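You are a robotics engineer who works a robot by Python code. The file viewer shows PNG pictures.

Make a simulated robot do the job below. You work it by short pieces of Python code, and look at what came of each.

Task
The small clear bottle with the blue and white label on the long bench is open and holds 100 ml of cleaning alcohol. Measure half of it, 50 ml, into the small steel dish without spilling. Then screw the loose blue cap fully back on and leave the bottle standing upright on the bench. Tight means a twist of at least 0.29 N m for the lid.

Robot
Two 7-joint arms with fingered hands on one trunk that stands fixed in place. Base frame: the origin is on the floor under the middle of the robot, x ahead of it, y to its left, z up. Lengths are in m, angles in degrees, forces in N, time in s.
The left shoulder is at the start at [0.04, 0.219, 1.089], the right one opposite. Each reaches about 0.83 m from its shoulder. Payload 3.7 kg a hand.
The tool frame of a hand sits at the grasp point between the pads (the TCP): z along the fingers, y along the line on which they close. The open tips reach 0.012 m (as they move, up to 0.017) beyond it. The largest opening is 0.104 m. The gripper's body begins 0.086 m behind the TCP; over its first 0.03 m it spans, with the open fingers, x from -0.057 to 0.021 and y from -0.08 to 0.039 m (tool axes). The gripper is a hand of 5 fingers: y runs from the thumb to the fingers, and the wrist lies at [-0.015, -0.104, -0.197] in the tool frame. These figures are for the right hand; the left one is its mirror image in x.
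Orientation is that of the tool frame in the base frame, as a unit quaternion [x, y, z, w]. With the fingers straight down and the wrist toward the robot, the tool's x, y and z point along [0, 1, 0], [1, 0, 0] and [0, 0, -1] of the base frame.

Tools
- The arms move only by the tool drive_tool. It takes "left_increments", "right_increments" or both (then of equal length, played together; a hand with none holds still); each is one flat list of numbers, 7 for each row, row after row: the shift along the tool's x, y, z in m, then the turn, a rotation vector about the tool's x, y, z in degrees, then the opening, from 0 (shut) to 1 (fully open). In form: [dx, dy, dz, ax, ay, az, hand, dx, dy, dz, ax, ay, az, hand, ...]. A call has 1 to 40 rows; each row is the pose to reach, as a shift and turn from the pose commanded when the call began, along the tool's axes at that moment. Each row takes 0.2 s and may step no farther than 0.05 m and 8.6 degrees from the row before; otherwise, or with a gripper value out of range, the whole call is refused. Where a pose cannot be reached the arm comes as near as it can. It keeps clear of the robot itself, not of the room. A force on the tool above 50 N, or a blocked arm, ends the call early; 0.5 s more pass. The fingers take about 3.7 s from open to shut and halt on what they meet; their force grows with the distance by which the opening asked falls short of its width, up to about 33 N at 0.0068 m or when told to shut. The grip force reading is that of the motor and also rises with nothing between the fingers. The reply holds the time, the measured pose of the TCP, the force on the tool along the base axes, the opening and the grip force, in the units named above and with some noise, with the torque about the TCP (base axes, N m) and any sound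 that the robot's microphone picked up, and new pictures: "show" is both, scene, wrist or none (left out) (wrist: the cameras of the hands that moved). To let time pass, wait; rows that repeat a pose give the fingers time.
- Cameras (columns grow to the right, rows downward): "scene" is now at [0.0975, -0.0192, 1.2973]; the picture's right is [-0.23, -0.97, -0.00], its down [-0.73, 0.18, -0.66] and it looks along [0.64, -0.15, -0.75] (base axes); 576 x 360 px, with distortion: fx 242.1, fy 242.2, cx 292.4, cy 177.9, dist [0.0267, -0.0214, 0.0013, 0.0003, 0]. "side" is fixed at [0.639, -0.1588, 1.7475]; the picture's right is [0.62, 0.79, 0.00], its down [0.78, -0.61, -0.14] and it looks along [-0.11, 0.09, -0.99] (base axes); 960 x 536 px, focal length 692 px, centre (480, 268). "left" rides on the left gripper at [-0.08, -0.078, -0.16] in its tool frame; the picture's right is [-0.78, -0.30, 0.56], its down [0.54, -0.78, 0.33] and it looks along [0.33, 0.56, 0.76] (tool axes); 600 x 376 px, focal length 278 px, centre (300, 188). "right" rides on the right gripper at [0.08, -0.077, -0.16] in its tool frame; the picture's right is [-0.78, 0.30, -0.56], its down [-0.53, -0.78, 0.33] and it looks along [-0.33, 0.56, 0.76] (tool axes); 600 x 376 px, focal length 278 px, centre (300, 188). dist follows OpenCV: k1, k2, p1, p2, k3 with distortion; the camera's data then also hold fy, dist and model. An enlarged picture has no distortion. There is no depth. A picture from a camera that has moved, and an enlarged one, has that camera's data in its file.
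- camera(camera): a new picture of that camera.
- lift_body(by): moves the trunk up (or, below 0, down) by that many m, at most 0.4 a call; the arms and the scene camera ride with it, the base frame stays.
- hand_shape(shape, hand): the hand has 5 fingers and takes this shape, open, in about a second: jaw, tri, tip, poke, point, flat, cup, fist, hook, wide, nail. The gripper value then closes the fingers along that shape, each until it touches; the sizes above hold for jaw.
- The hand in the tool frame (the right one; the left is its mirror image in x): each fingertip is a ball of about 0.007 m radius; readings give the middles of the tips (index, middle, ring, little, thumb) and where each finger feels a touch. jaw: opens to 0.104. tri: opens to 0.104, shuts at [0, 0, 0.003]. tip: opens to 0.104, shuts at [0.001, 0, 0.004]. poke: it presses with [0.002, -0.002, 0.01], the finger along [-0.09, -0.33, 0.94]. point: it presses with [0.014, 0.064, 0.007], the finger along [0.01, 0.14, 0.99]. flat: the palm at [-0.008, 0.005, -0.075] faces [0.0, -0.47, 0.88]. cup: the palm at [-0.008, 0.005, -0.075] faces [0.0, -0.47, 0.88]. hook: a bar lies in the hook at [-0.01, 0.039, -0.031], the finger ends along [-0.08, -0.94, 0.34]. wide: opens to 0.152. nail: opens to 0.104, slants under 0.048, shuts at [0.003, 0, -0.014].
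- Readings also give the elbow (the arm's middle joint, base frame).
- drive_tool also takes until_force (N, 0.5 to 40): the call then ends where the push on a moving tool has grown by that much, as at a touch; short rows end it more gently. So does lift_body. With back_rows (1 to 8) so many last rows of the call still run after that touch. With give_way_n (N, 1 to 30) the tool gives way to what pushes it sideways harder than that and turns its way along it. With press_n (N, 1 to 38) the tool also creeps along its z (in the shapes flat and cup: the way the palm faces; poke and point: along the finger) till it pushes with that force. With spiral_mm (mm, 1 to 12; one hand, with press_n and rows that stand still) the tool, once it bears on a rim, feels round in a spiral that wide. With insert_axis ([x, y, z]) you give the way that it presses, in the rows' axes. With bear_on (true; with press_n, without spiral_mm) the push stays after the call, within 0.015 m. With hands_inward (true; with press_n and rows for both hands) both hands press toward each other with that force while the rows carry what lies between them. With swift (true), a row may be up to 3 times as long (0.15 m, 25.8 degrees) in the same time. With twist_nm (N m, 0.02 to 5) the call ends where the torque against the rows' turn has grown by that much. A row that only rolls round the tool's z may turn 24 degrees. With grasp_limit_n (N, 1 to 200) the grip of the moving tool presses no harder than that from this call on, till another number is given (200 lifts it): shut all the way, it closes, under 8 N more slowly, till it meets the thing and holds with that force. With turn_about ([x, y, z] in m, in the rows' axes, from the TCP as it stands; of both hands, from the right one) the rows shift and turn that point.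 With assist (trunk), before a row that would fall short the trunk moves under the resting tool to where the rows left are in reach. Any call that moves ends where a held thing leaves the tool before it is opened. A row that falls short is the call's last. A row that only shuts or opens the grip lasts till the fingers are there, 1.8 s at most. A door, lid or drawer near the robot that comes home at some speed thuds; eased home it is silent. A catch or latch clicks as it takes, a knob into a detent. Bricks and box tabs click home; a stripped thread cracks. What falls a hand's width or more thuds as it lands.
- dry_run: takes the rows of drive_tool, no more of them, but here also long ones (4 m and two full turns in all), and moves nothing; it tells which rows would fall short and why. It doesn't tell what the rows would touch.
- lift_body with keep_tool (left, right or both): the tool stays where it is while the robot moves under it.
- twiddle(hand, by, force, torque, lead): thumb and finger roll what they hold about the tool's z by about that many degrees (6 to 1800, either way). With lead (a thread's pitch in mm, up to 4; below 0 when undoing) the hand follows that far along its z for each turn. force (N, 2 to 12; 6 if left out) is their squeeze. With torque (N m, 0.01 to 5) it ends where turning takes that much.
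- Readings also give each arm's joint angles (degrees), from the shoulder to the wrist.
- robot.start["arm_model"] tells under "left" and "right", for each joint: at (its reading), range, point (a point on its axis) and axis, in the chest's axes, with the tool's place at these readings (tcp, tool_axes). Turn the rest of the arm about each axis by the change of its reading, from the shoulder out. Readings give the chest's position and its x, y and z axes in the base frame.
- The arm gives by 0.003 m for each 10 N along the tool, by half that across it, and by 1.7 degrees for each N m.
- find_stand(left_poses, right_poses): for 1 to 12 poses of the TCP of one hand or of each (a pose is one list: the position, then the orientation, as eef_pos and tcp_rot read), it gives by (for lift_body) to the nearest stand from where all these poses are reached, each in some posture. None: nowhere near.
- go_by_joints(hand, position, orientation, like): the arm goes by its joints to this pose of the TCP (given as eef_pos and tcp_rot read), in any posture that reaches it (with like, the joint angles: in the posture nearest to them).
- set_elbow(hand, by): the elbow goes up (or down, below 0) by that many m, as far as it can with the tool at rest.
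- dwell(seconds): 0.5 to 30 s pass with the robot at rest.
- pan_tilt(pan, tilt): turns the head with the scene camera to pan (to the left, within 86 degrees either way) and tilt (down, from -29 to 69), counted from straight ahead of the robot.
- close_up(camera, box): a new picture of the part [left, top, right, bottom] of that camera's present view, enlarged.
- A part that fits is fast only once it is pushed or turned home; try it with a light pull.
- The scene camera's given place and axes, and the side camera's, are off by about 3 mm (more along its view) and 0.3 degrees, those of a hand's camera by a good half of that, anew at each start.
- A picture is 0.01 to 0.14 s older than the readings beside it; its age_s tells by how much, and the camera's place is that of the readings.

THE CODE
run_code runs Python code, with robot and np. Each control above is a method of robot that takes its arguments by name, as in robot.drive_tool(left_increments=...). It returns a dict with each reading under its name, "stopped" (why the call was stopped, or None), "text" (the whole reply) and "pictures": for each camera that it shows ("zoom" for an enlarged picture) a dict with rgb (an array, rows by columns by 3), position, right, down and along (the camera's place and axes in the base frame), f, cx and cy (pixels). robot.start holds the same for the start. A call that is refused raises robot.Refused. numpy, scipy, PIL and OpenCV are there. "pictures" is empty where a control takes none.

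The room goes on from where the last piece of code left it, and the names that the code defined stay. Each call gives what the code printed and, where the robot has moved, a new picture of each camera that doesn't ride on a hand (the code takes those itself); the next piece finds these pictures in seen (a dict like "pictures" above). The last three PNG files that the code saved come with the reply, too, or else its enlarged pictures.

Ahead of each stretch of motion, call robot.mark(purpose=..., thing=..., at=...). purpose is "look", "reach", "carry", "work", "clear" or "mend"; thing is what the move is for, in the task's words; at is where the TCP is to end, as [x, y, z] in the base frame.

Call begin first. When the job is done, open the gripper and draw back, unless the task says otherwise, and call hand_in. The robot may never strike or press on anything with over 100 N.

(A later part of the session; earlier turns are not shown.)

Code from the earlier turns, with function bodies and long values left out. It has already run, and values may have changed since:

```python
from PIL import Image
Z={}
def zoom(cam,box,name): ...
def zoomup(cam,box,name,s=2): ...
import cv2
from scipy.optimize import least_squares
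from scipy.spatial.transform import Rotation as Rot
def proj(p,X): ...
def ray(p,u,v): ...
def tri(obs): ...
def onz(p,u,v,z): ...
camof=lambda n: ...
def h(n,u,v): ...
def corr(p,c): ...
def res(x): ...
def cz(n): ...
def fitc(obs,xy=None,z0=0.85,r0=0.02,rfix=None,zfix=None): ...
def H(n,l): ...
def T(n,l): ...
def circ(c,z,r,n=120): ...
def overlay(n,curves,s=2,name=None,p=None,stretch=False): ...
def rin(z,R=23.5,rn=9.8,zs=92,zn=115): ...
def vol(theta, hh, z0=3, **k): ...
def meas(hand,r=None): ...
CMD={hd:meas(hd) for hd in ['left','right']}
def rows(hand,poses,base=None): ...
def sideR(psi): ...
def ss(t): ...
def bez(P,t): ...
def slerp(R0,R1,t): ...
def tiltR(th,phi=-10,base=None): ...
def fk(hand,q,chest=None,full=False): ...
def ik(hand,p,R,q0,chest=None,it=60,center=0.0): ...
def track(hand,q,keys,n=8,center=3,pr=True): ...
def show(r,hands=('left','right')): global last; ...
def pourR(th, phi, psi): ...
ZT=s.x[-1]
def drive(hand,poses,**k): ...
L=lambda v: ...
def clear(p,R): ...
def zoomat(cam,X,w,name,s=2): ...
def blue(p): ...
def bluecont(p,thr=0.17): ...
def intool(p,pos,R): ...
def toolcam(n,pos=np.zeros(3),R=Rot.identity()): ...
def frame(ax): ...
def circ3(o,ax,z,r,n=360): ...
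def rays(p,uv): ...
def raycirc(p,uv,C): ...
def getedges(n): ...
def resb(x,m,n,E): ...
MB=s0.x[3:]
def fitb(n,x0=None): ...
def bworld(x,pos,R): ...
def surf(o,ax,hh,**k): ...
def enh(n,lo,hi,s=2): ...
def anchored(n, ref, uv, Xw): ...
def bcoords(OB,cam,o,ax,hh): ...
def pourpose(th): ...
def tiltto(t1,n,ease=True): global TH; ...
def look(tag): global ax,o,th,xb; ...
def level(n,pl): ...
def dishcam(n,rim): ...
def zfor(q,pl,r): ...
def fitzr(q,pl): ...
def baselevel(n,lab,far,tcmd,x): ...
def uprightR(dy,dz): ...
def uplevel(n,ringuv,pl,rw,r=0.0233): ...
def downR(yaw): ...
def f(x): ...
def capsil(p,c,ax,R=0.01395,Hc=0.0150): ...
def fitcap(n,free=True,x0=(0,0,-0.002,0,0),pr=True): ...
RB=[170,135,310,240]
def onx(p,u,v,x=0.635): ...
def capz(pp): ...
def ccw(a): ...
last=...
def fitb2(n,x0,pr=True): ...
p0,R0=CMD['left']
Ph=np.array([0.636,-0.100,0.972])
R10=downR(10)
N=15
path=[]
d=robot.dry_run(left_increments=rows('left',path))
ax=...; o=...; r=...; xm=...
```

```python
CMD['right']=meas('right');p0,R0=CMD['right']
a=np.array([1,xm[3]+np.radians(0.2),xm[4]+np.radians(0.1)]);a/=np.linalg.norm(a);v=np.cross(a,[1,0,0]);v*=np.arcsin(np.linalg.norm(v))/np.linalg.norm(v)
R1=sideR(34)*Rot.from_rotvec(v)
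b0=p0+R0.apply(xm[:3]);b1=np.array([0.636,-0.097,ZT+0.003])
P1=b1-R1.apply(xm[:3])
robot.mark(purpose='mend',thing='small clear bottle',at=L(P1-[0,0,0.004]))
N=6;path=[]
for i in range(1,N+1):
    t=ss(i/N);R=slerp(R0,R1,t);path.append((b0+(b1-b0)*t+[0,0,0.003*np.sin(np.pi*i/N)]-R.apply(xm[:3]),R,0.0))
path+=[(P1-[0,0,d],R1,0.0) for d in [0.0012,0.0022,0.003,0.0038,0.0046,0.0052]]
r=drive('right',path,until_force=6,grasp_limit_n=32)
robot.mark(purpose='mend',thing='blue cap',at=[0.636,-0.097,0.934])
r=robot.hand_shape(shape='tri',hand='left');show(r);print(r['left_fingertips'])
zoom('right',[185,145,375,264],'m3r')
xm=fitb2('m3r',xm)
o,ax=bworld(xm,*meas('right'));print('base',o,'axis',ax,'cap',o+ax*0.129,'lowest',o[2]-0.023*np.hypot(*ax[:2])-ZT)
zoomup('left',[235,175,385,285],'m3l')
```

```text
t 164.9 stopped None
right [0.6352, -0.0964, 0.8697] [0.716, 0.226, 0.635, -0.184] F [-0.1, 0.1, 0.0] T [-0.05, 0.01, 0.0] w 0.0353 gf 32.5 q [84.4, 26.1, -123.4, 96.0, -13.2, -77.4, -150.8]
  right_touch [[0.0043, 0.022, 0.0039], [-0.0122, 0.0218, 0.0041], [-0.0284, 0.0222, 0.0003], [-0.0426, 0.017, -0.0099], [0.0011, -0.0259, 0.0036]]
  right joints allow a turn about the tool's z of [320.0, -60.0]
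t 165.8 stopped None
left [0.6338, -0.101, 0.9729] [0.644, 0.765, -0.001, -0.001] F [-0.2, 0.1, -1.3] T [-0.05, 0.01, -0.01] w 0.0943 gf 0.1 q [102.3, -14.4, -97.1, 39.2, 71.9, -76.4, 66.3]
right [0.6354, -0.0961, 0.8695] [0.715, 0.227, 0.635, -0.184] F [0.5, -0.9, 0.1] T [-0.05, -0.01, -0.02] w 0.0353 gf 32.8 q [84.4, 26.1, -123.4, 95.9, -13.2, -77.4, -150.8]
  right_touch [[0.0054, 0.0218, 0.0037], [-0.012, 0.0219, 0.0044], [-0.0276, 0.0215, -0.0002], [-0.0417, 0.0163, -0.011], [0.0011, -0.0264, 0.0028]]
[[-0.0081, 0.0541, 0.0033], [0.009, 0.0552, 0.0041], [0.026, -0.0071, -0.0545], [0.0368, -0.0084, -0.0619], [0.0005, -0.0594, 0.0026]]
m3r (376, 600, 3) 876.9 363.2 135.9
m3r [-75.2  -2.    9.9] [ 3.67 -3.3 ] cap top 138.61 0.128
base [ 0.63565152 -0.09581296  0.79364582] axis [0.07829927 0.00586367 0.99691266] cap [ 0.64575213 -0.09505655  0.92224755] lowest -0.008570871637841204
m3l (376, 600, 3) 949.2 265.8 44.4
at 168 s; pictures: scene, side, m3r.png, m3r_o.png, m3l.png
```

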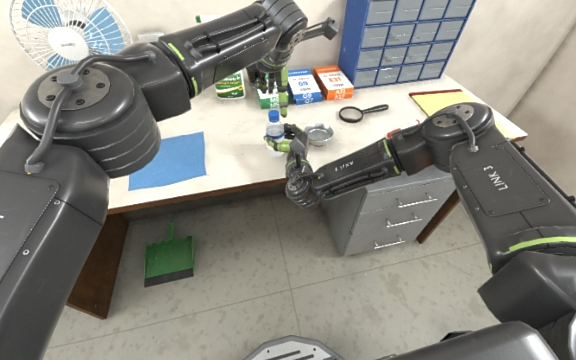

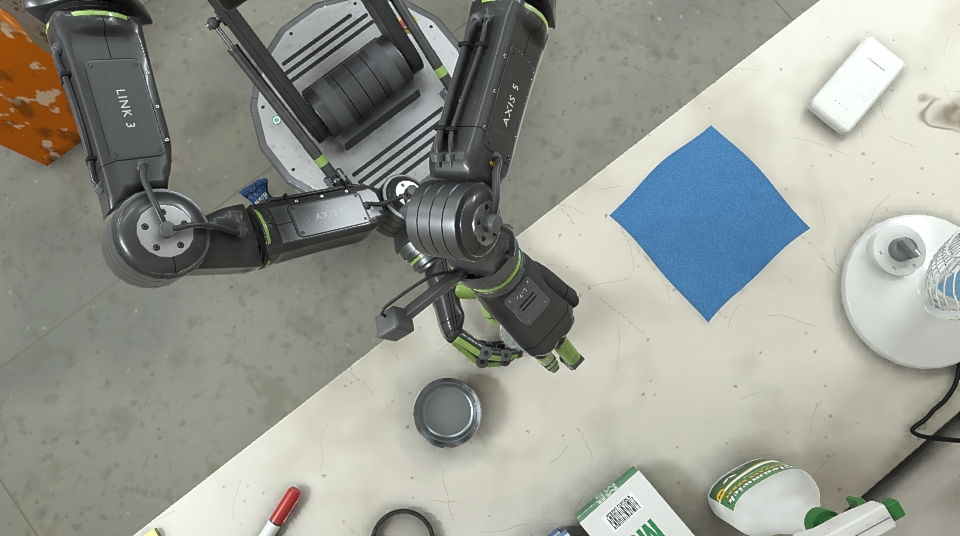

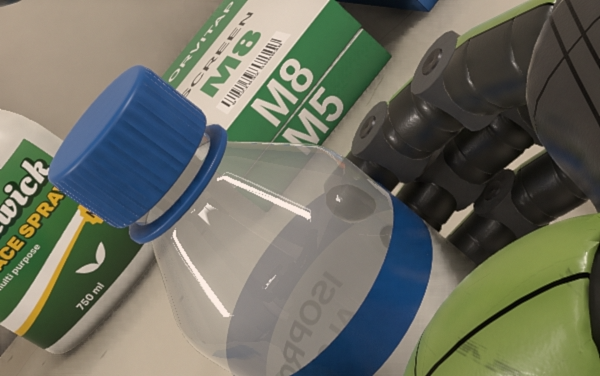

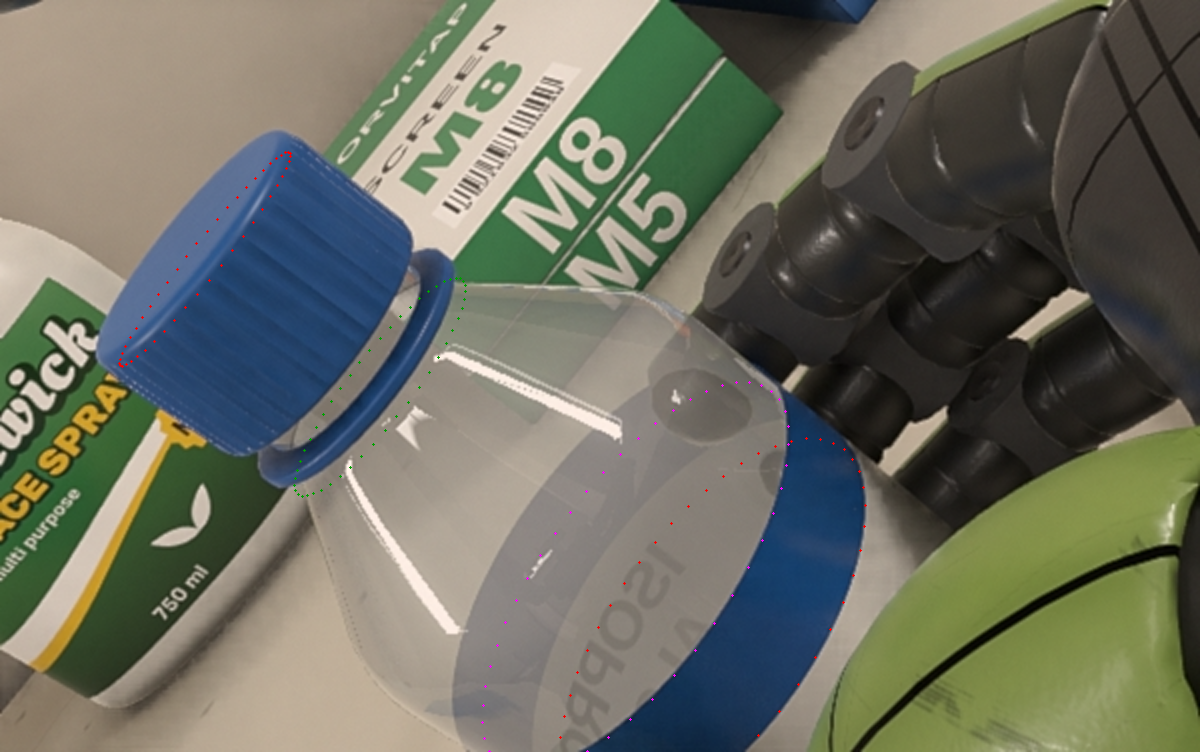

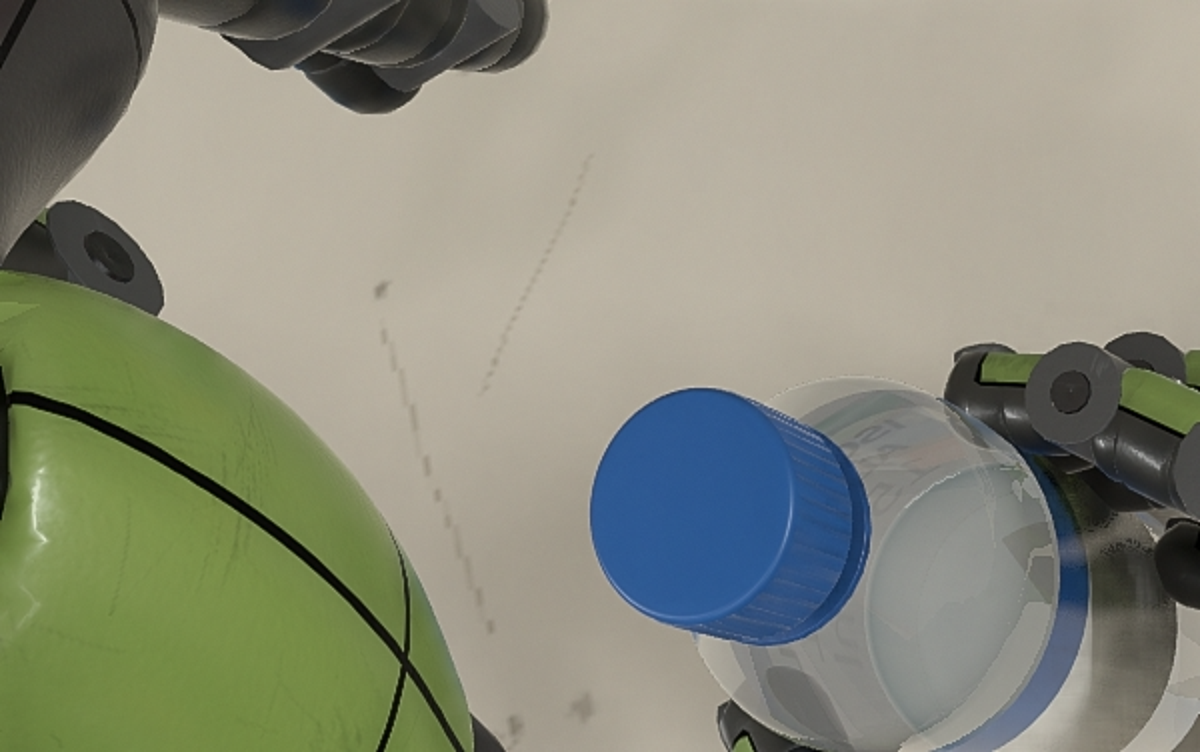

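```python
xm=np.array([-0.0697,-0.0012,0.0095,np.tan(np.radians(1.1)),np.tan(np.radians(-7.6)),0.1366])
o,ax=bworld(xm,*meas('right'));print('cap top by right hand',o+ax*0.1366,ax)
q=toolcam('m3l');top=[(590,512),(700,388),(793,495),(680,622),(625,420),(615,587),(765,413),(760,580)]
for zz in [0.035,0.037,0.036]:
    P=np.array([onz(q,u/2,v/2,zz)[:2] for u,v in top]);c=least_squares(lambda x:np.linalg.norm(P-x[:2],axis=1)-x[2],[0,0,0.014],x_scale=1e-3).x;print(zz,(c*1000).round(2))
p0,R0=CMD['left'];P2=p0+R0.apply([c[0]-0.0007,c[1]+0.0005,0.036+0.003]);print(P2,P2-p0+meas('left')[0])
N=9
r=drive('left',[(p0+(P2-p0)*ss(i/N),R0,0.9-0.52*i/N) for i in range(1,N+1)]);print(r['left_fingertips'])
zoomup('left',[235,175,385,285],'m4l');zoomup('right',RB,'m4r')
```

```text
cap top by right hand [ 0.63505318 -0.09600995  0.93574522] [-0.00888803  0.00142469  0.99995949]
0.035 [ 5.24  3.14 13.56]
0.037 [ 6.12  3.96 13.7 ]
0.036 [ 5.68  3.55 13.63]
[ 0.63912091 -0.09439164  0.933     ] [ 0.63692091 -0.09539164  0.9339    ]
t 172.1 stopped None
left [0.6374, -0.0963, 0.9325] [0.645, 0.764, 0.0, 0.0] F [-0.5, 0.0, -0.5] T [-0.01, -0.01, 0.01] w 0.0366 gf 0.0 q [97.2, -12.7, -95.5, 42.0, 65.9, -75.1, 68.6]
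  left_touch [None, None, None, None, [-0.0017, -0.0152, 0.0017]]
  right_touch [[0.0058, 0.0237, 0.0037], [-0.0114, 0.0224, 0.004], [-0.0277, 0.0223, 0.0001], [-0.0433, 0.0168, -0.0098], [0.001, -0.0258, 0.0032]]
  left joints allow a turn about the tool's z of [70.0, -10.0]
[[-0.0073, 0.0211, 0.0038], [0.0091, 0.023, 0.0033], [0.0244, -0.0071, -0.0575], [0.0364, -0.0082, -0.0634], [0.0002, -0.0215, 0.0018]]
m4l (376, 600, 3) 949.2 265.8 44.4
m4r (376, 600, 3) 994.4 514.9 189.8
at 172 s; pictures: scene, side, m4l.png, m4r.png
```

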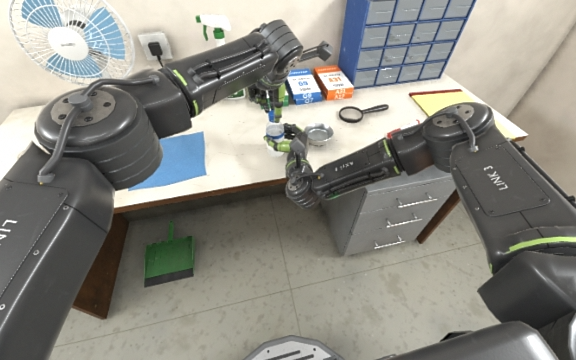

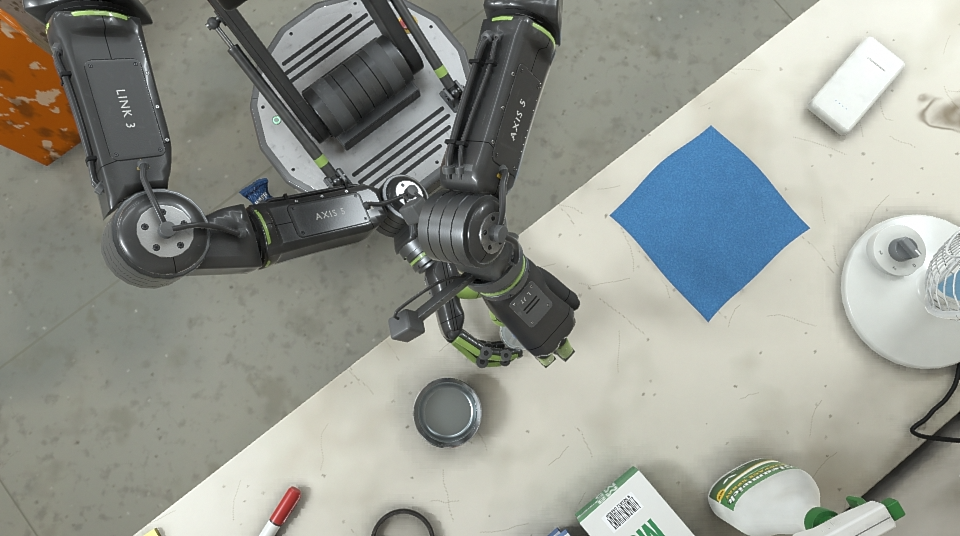

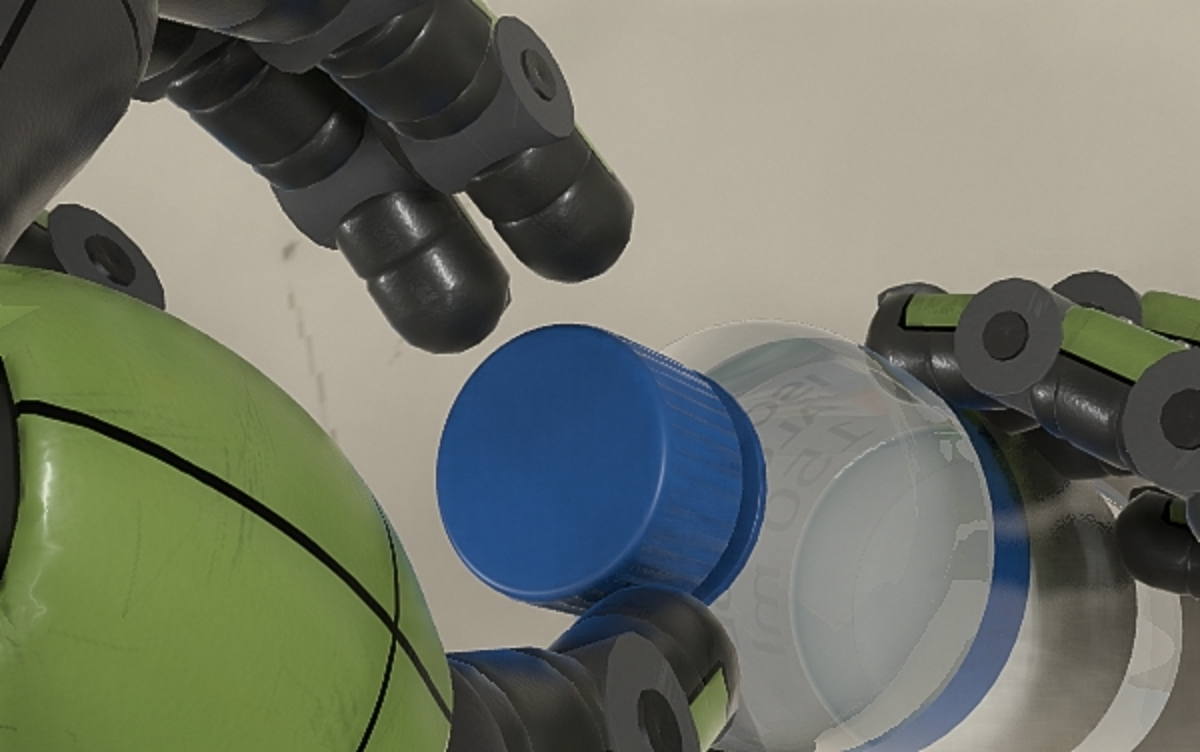

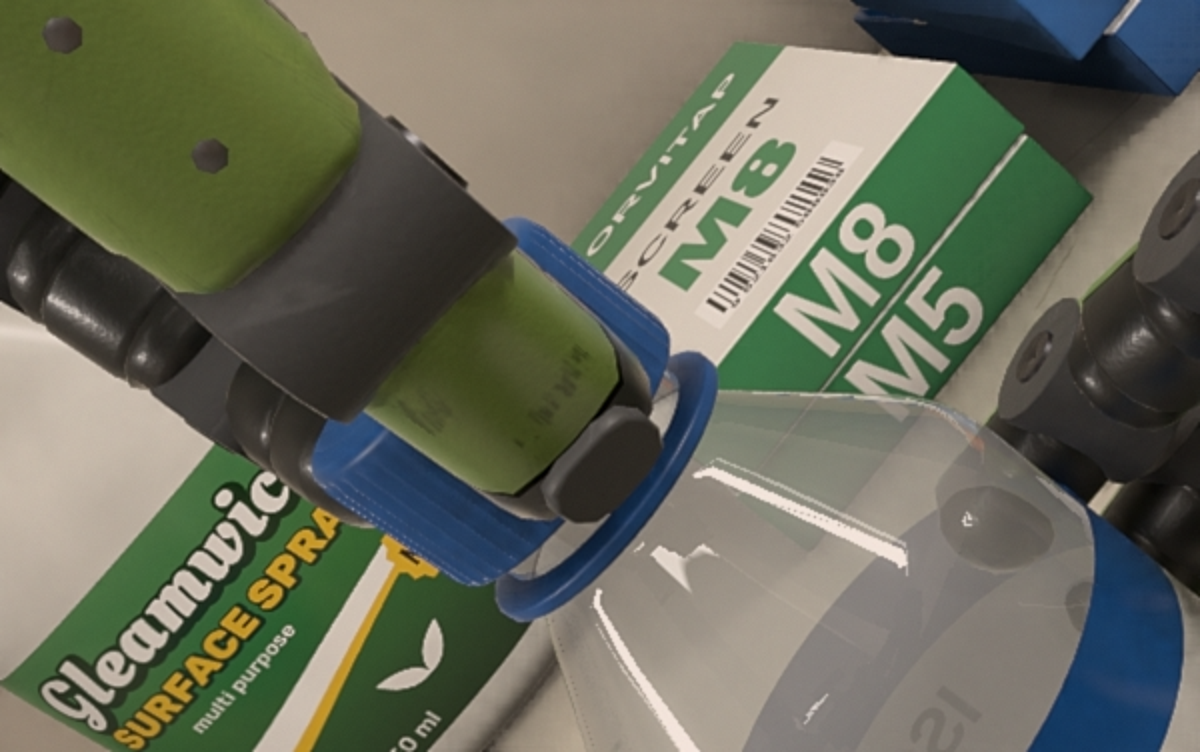

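```python
robot.mark(purpose='work',thing='blue cap',at=[0.6365,-0.0963,0.9325])
r=robot.drive_tool(left_increments=[0,-0.001,0,0,0,0,0.3,0,-0.001,0,0,0,0,0.0],grasp_limit_n=200);show(r);print(r['left_fingertips'])
def tw(rowsdeg,**k):
    global last
    inc=[]
    for a in rowsdeg: inc+=[0,0,0,0,0,float(a),0]
    r=robot.drive_tool(left_increments=inc,**k);last=r
    print(r['stopped'],'yaw',round(np.degrees(np.arctan2(*meas('left')[1].apply([0,1,0])[[1,0]])),1),r['left_wrist_torque'],r['right_wrist_torque'],r['left_wrist_force'],r['left_gripper_force'],'\n  tips',[r['left_fingertips'][i] for i in (0,1,4)],'\n  touch',r.get('left_touch'),'\n  R',r.get('right_touch'))
    return r
tch=r.get('left_touch') or [None]*5
if tch[0] and tch[1] and tch[4]:
    r=tw(np.arange(1,11)*1.8,twist_nm=0.33)
zoomup('left',[235,175,385,285],'m5l');zoomup('right',RB,'m5r')
```

```text
t 173.2 stopped None
left [0.637, -0.0955, 0.9318] [0.645, 0.764, 0.0, 0.0] F [-2.4, 0.0, 0.3] T [0.04, 0.0, 0.0] w 0.0234 gf 32.9 q [97.3, -12.3, -95.5, 42.9, 65.8, -75.3, 69.0]
right [0.6357, -0.0961, 0.8694] [0.717, 0.225, 0.633, -0.186] F [1.9, 0.6, 0.4] T [0.0, 0.08, -0.05] w 0.0353 gf 32.0 q [84.5, 26.2, -123.4, 96.0, -13.0, -77.1, -150.9]
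  left_touch [[-0.0088, 0.0152, 0.0038], [0.0053, 0.0138, 0.0031], None, None, [-0.0011, -0.0119, 0.0014]]
  right_touch [[0.0062, 0.0221, 0.0042], [-0.0105, 0.0225, 0.004], [-0.0282, 0.0215, -0.0003], [-0.0434, 0.0178, -0.0103], [0.0021, -0.0262, 0.0031]]
  left joints allow a turn about the tool's z of [70.0, -10.0]
[[-0.0102, 0.0185, 0.0026], [0.0087, 0.0168, 0.0014], [0.0259, -0.0074, -0.0621], [0.0361, -0.0076, -0.0682], [0.0001, -0.0157, 0.0011]]
None yaw -7.5 [0.05, -0.05, 0.23] [0.03, 0.05, -0.2] [-1.4, 0.9, 0.8] 33.5 
  tips [[-0.0081, 0.0174, 0.0032], [0.0086, 0.0146, 0.0024], [-0.0049, -0.0159, 0.0023]] 
  touch [[-0.0056, 0.014, 0.0028], [0.0061, 0.0113, 0.0064], None, None, [-0.0041, -0.0119, 0.0021]] 
  R [[0.0059, 0.0239, 0.0037], [-0.0122, 0.0214, 0.0034], [-0.0274, 0.0208, 0.0006], None, [0.0019, -0.026, 0.0036]]
m5l (376, 600, 3) 949.2 265.8 44.4
m5r (376, 600, 3) 994.4 514.9 189.8
at 176 s; pictures: scene, side, m5l.png, m5r.png
```

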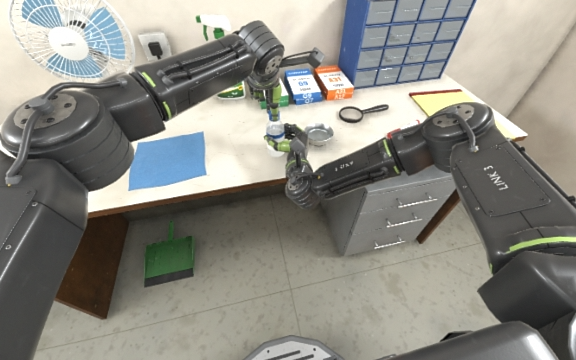

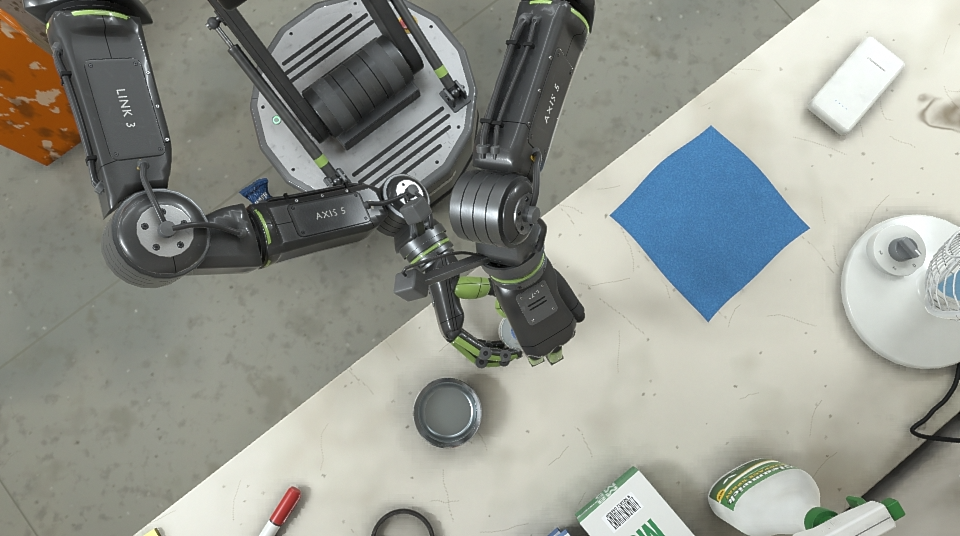

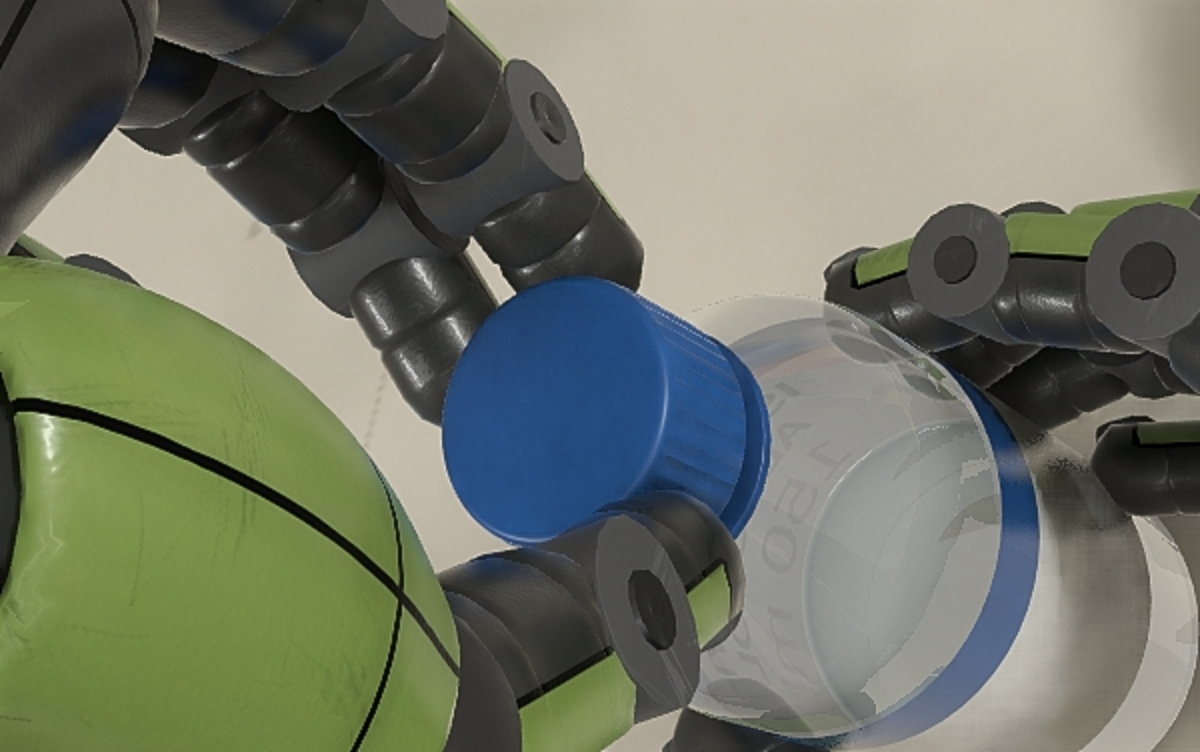

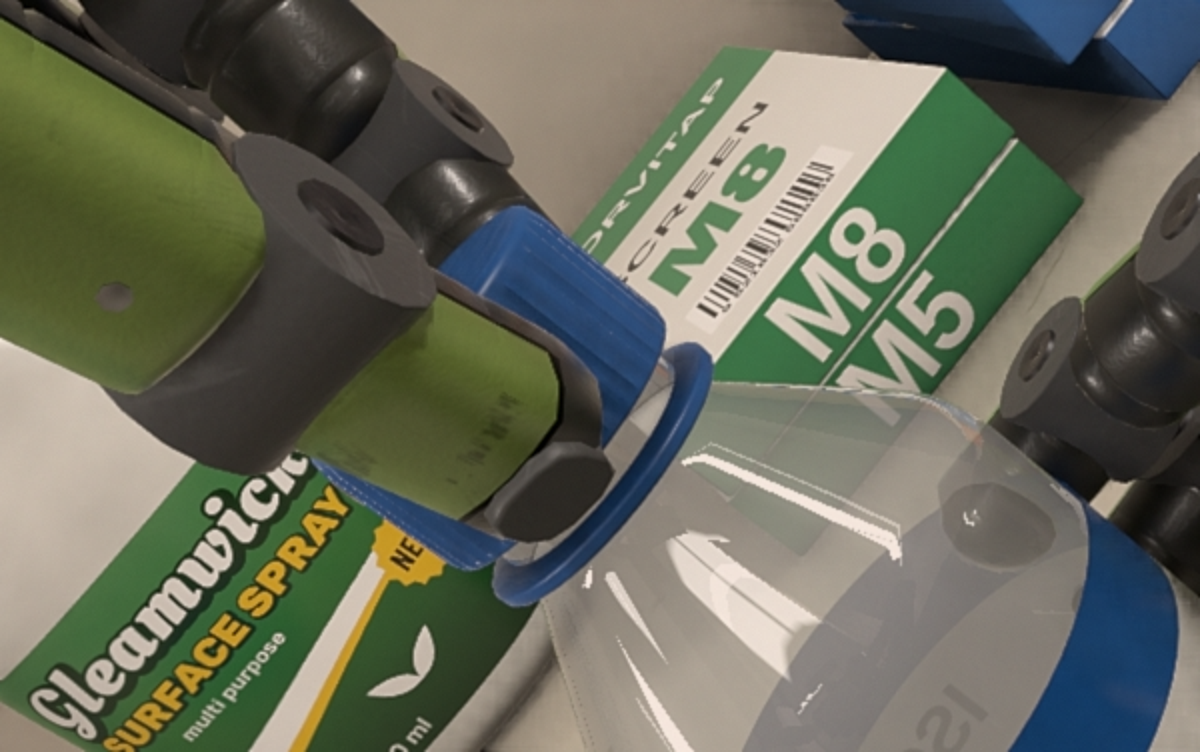

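```python
ims=[];hist=[]
for k,st in enumerate([6,4,3,3,2.5,2.5]):
    r=tw([st/2,st]);tq=(r['left_wrist_torque'][2]-r['right_wrist_torque'][2])/2;hist.append(tq)
    ims.append(robot.close_up(camera='right',box=[205,160,345,265])['pictures']['zoom']['rgb'])
    tch=r.get('left_touch') or [None]*5
    if r['stopped'] or tq>=0.385 or (tq>0.3 and not tch[0]) or tq<max(hist)-0.07: break
print(hist,r['text'][-300:])
while len(ims)<6: ims.append(ims[-1]*0)
Image.fromarray(np.vstack([np.hstack(ims[:2]),np.hstack(ims[2:4]),np.hstack(ims[4:])])).save('seq.png')
zoomup('left',[235,175,385,285],'m6l')
```

```text
None yaw -13.1 [0.09, -0.03, 0.36] [0.05, 0.09, -0.38] [-0.4, 1.6, 0.0] 33.0 
  tips [[-0.0075, 0.0187, 0.0039], [0.0104, 0.0152, 0.0038], [-0.0049, -0.0159, 0.0023]] 
  touch [[-0.0062, 0.0149, 0.0039], [0.0063, 0.0122, 0.006], None, None, [-0.0043, -0.0129, 0.0017]] 
  R [[0.007, 0.0231, 0.0042], [-0.0114, 0.0223, 0.0028], [-0.0278, 0.0215, -0.0006], [-0.042, 0.0155, -0.0088], [0.0007, -0.0256, 0.0039]]
None yaw -17.1 [0.05, -0.07, 0.44] [0.04, 0.07, -0.42] [-1.7, 2.1, 0.4] 33.3 
  tips [[-0.0075, 0.0187, 0.0039], [0.0104, 0.0152, 0.0038], [-0.0049, -0.0159, 0.0023]] 
  touch [[-0.0056, 0.0145, 0.0026], [0.0057, 0.0121, 0.0056], None, None, [-0.0036, -0.0124, 0.0019]] 
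  R [[0.0066, 0.0229, 0.0037], [-0.0126, 0.0214, 0.0039], [-0.0279, 0.021, -0.0011], [-0.0415, 0.0159, -0.009], [0.0, -0.0259, 0.0031]]
[0.37, 0.43] .0]
right_elbow: [0.3304, -0.3403, 1.0467]
left joints allow a turn about the tool's z of: [50.0, -40.0]
trunk travel left (down, up): [-0.326, 0.145]
chest position: [0.0038, -0.0003, 1.0891]
chest axes: [[1.0, 0.0, -0.0025], [0.0, 1.0, 0.0009], [0.0025, -0.0009, 1.0]]
head pan, tilt: [-13.5, 48.7]
m6l (376, 600, 3) 949.2 265.8 44.4
at 178 s; pictures: scene, side, seq.png, m6l.png
```

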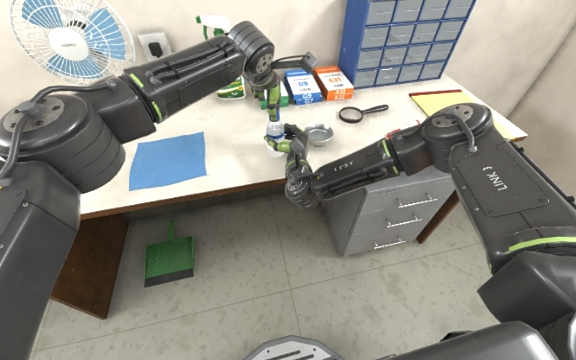

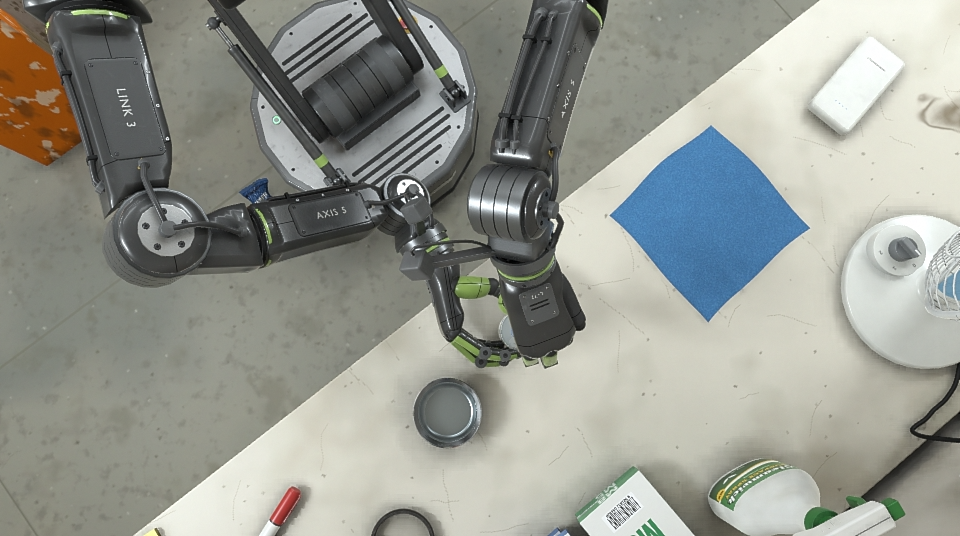

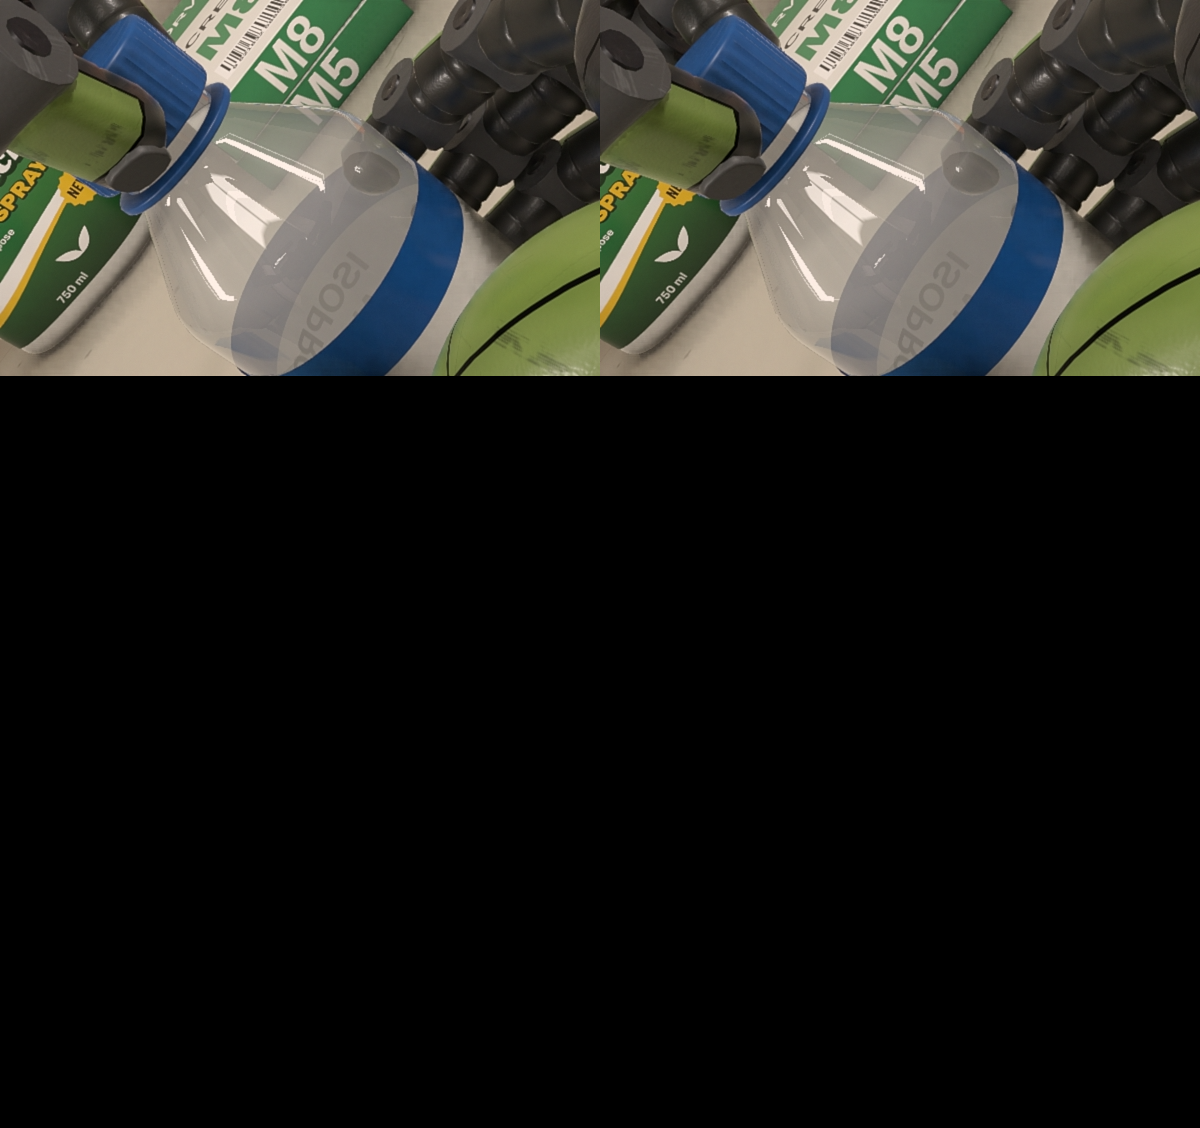

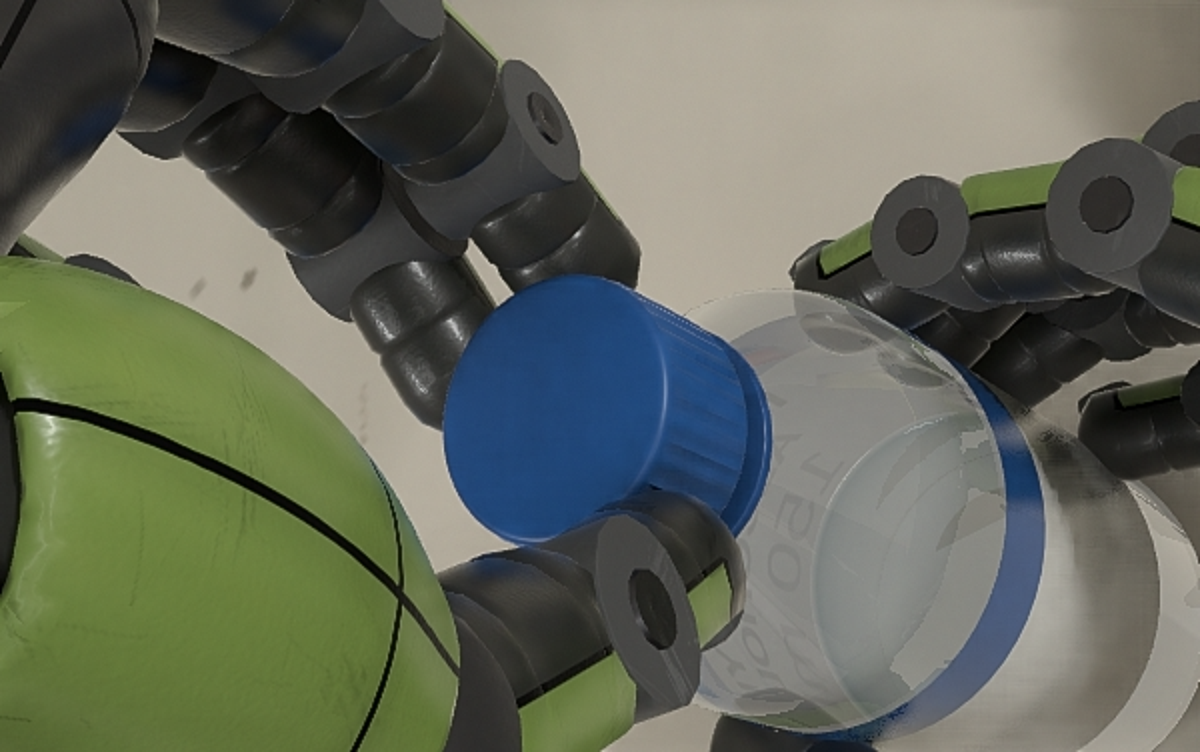

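```python
CMD['left']=meas('left');p0,R0=CMD['left'];Pe=np.array([0.54,0.08,1.02])
robot.mark(purpose='clear',thing='blue cap',at=L(Pe))
N=13
path=[(p0,R0,0.58)]+[(bez([p0,p0+[0,0,0.11],Pe],ss(i/N)),R0,min(1.0,0.58+0.04*i)) for i in range(1,N+1)]
r=drive('left',path);show(r,['right'])
zoom('right',[185,145,375,264],'m7r')
def fitb3(n,x0):
    p=toolcam(n);cs=[c for c in bluecont(Z[n]) if len(c)>500]
    ax0=np.array([1,x0[3],x0[4]]);ax0/=np.linalg.norm(ax0)
    cp=proj(p,x0[:3]+ax0*0.125)[0];bp=proj(p,x0[:3]+ax0*0.065)[0]
    cap=np.vstack([c for c in cs if np.linalg.norm(c.mean(0)-cp)<80]);cap=cv2.convexHull(cap.astype(np.float32))[:,0].astype(float)
    band=min(cs,key=lambda c:np.linalg.norm(c.mean(0)-bp))[::18];band=band[band[:,1]<372]
    def f(x):
        ax=np.array([1,x[3],x[4]]);ax/=np.linalg.norm(ax);o=x[:3]
        E=capsil(p,o+ax*x[5],-ax,0.0138,0.0153);d1=(cap@E[:,:2].T+E[:,2]).max(1)*0.16/p['f']
        d2=raycirc(p,cap,circ3(o,ax,MB[0],0.014-MB[1],720))-MB[1]
        r2=np.minimum(raycirc(p,band,circ3(o,ax,0.0808,MB[3],2500)),raycirc(p,band,circ3(o,ax,MB[2],MB[3],2500)))
        return np.r_[np.minimum(d1,d2),r2]*1000
    x=np.array(x0,float)
    for fs in [0.6,0.12]:
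        s=least_squares(f,x,x_scale=[1e-3]*3+[.01]*2+[1e-3],loss='cauchy',f_scale=fs);x=s.x
    print(n,(x[:3]*1000).round(1),np.degrees(np.arctan(x[3:5])).round(2),'cap top',round(x[5]*1000,2),np.median(abs(s.fun)).round(3))
    ax=np.array([1,x[3],x[4]]);overlay(n,[circ3(x[:3],ax,z,r_,50) for z,r_ in [(x[5],0.0135),(MB[0],0.014),(0.0808,0.0254),(MB[2],0.0254)]],p=p)
    return x
xm=fitb3('m7r',xm)
o,ax=bworld(xm,*meas('right'));print('base',o,'axis',ax,'lowest',o[2]-0.023*np.hypot(*ax[:2])-ZT)
```

```text
t 182.6 stopped None
left [0.5428, 0.0796, 1.0183] [0.809, 0.588, 0.001, 0.0] F [-0.4, 0.3, -0.5] T [-0.01, 0.0, -0.04] w 0.0991 gf 0.0 q [105.3, 33.6, -87.0, 97.1, 76.8, -74.4, 48.4]
  right_touch [[0.007, 0.0235, 0.003], [-0.0115, 0.0221, 0.0036], [-0.0276, 0.0229, -0.0001], [-0.0418, 0.0181, -0.01], [0.001, -0.026, 0.0021]]
  left joints allow a turn about the tool's z of [110.0, -130.0]
t 182.6 stopped None
right [0.636, -0.0965, 0.8691] [0.716, 0.226, 0.634, -0.185] F [-0.7, -0.1, 0.5] T [-0.03, -0.01, 0.01] w 0.0352 gf 32.1 q [84.4, 26.2, -123.4, 96.1, -13.1, -77.3, -150.8]
  right_touch [[0.007, 0.0235, 0.003], [-0.0115, 0.0221, 0.0036], [-0.0276, 0.0229, -0.0001], [-0.0418, 0.0181, -0.01], [0.001, -0.026, 0.0021]]
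  left joints allow a turn about the tool's z of [110.0, -130.0]
m7r (376, 600, 3) 876.9 363.2 135.9
m7r [-67.9  -1.6   7.2] [ 0.89 -7.1 ] cap top 135.18 0.038
base [ 0.63471319 -0.09726091  0.80078984] axis [-2.33407660e-04  7.45318261e-03  9.99972197e-01] lowest 0.00020756876475824804
at 183 s; pictures: scene, side, m7r.png, m7r_o.png
```

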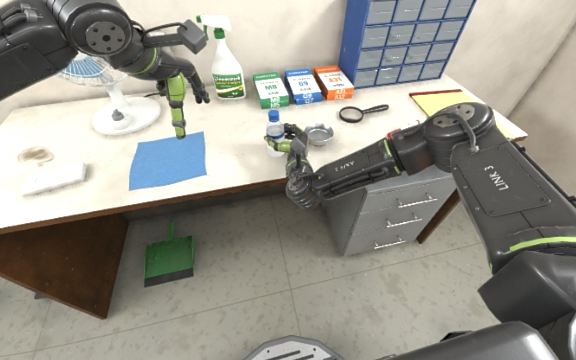

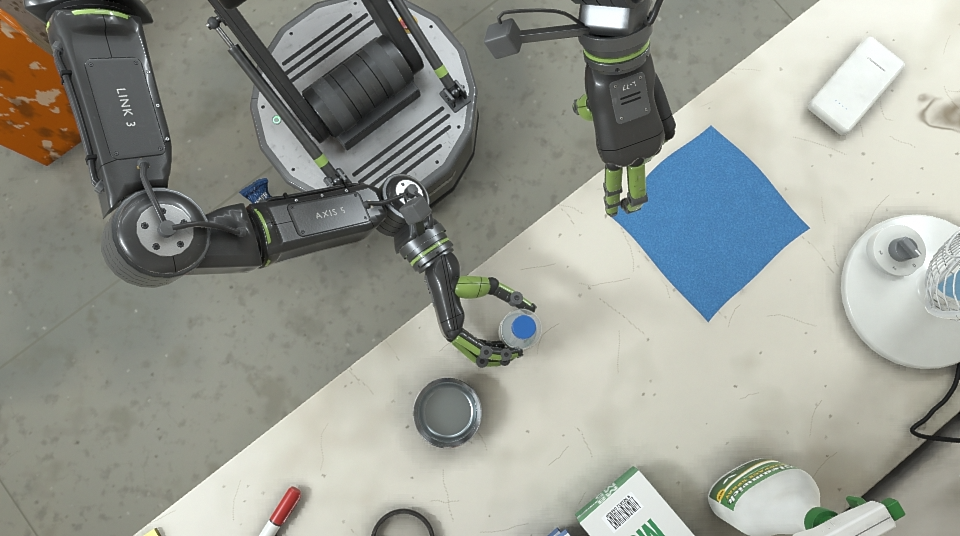

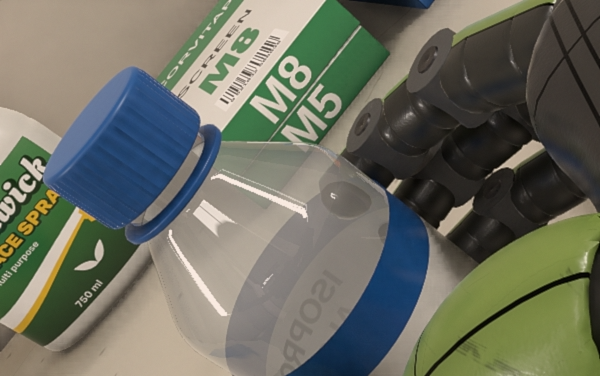

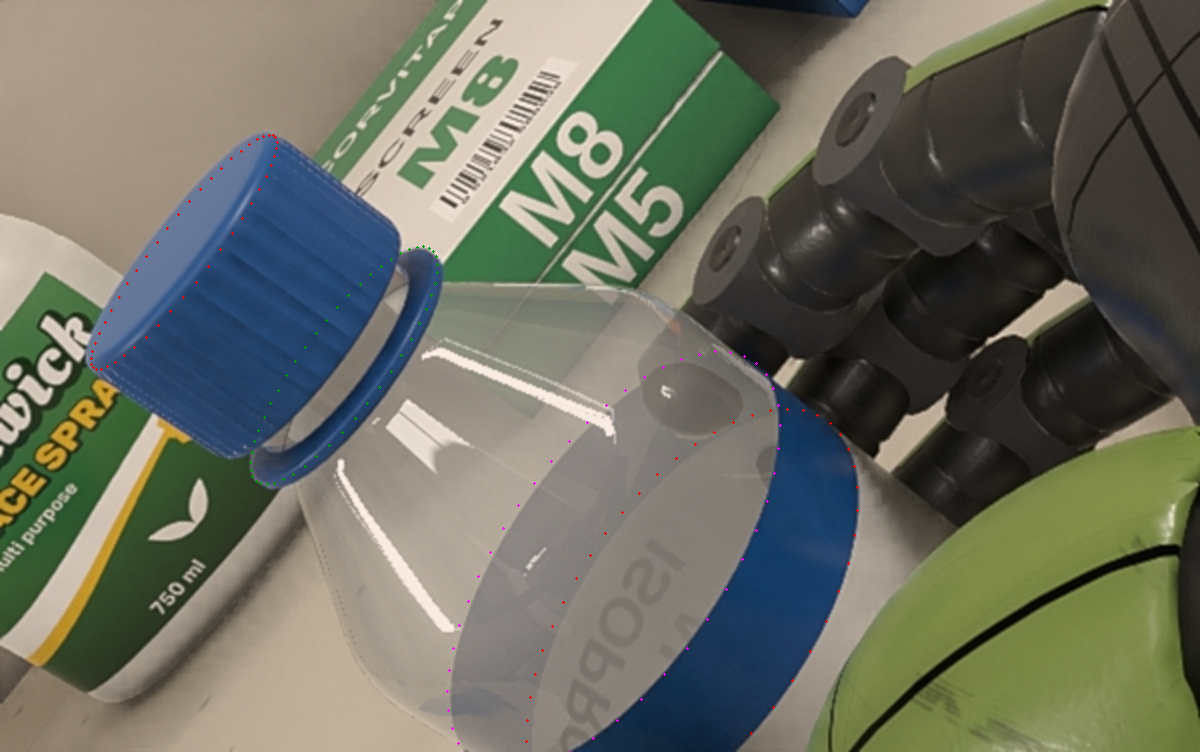

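```python
CMD['right']=meas('right');p0,R0=CMD['right'];zd=R0.apply([0,0,1]);Pe=p0-0.14*zd+[0,0,0.06]
robot.mark(purpose='clear',thing='small clear bottle',at=L(Pe))
N=12
path=[(p0,R0,0.72)]+[(bez([p0,p0-0.09*zd+[0,0,0.01],Pe],ss(i/N)),R0,min(1.0,0.72+0.035*max(0,i-3))) for i in range(1,N+1)]
d=robot.dry_run(right_increments=rows('right',path));print(d['text'])
if 'every row' in d['text']:
    r=drive('right',path);show(r,['left'])
    zoomup('scene',[240,98,350,167],'f0s')
    zoomup('side',[370,270,650,460],'f0t',1)
    zoomat('right',np.array([0.635,-0.097,ZT+0.11]),100,'f0r')
```

```text
every row is in reach
right fingertips at the last pose, as now bent (base frame): [[0.539, -0.193, 0.954], [0.538, -0.195, 0.936], [0.534, -0.198, 0.92], [0.519, -0.203, 0.907], [0.507, -0.147, 0.947]]
t 186.4 stopped None
right [0.5204, -0.1746, 0.9475] [0.716, 0.226, 0.634, -0.185] F [-0.5, 0.1, -0.4] T [-0.02, -0.01, -0.04] w 0.098 gf 0.1 q [95.9, 49.3, -129.2, 131.0, -17.3, -86.9, -157.4]
  right joints allow a turn about the tool's z of [360.0, -40.0]
t 186.4 stopped None
left [0.5428, 0.0797, 1.018] [0.808, 0.589, 0.001, -0.002] F [-0.3, -0.3, 1.0] T [-0.01, 0.0, 0.01] w 0.0991 gf 0.0 q [105.0, 33.7, -87.1, 97.2, 76.5, -74.1, 48.5]
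  right joints allow a turn about the tool's z of [360.0, -40.0]
f0s (358, 576, 3) 1261.0 274.5 415.1
f0t (536, 960, 3) 1953.1 395.4 -5.6
f0r (376, 600, 3) 1666.1 678.0 -310.0
at 186 s; pictures: scene, side, f0s.png, f0t.png, f0r.png
```

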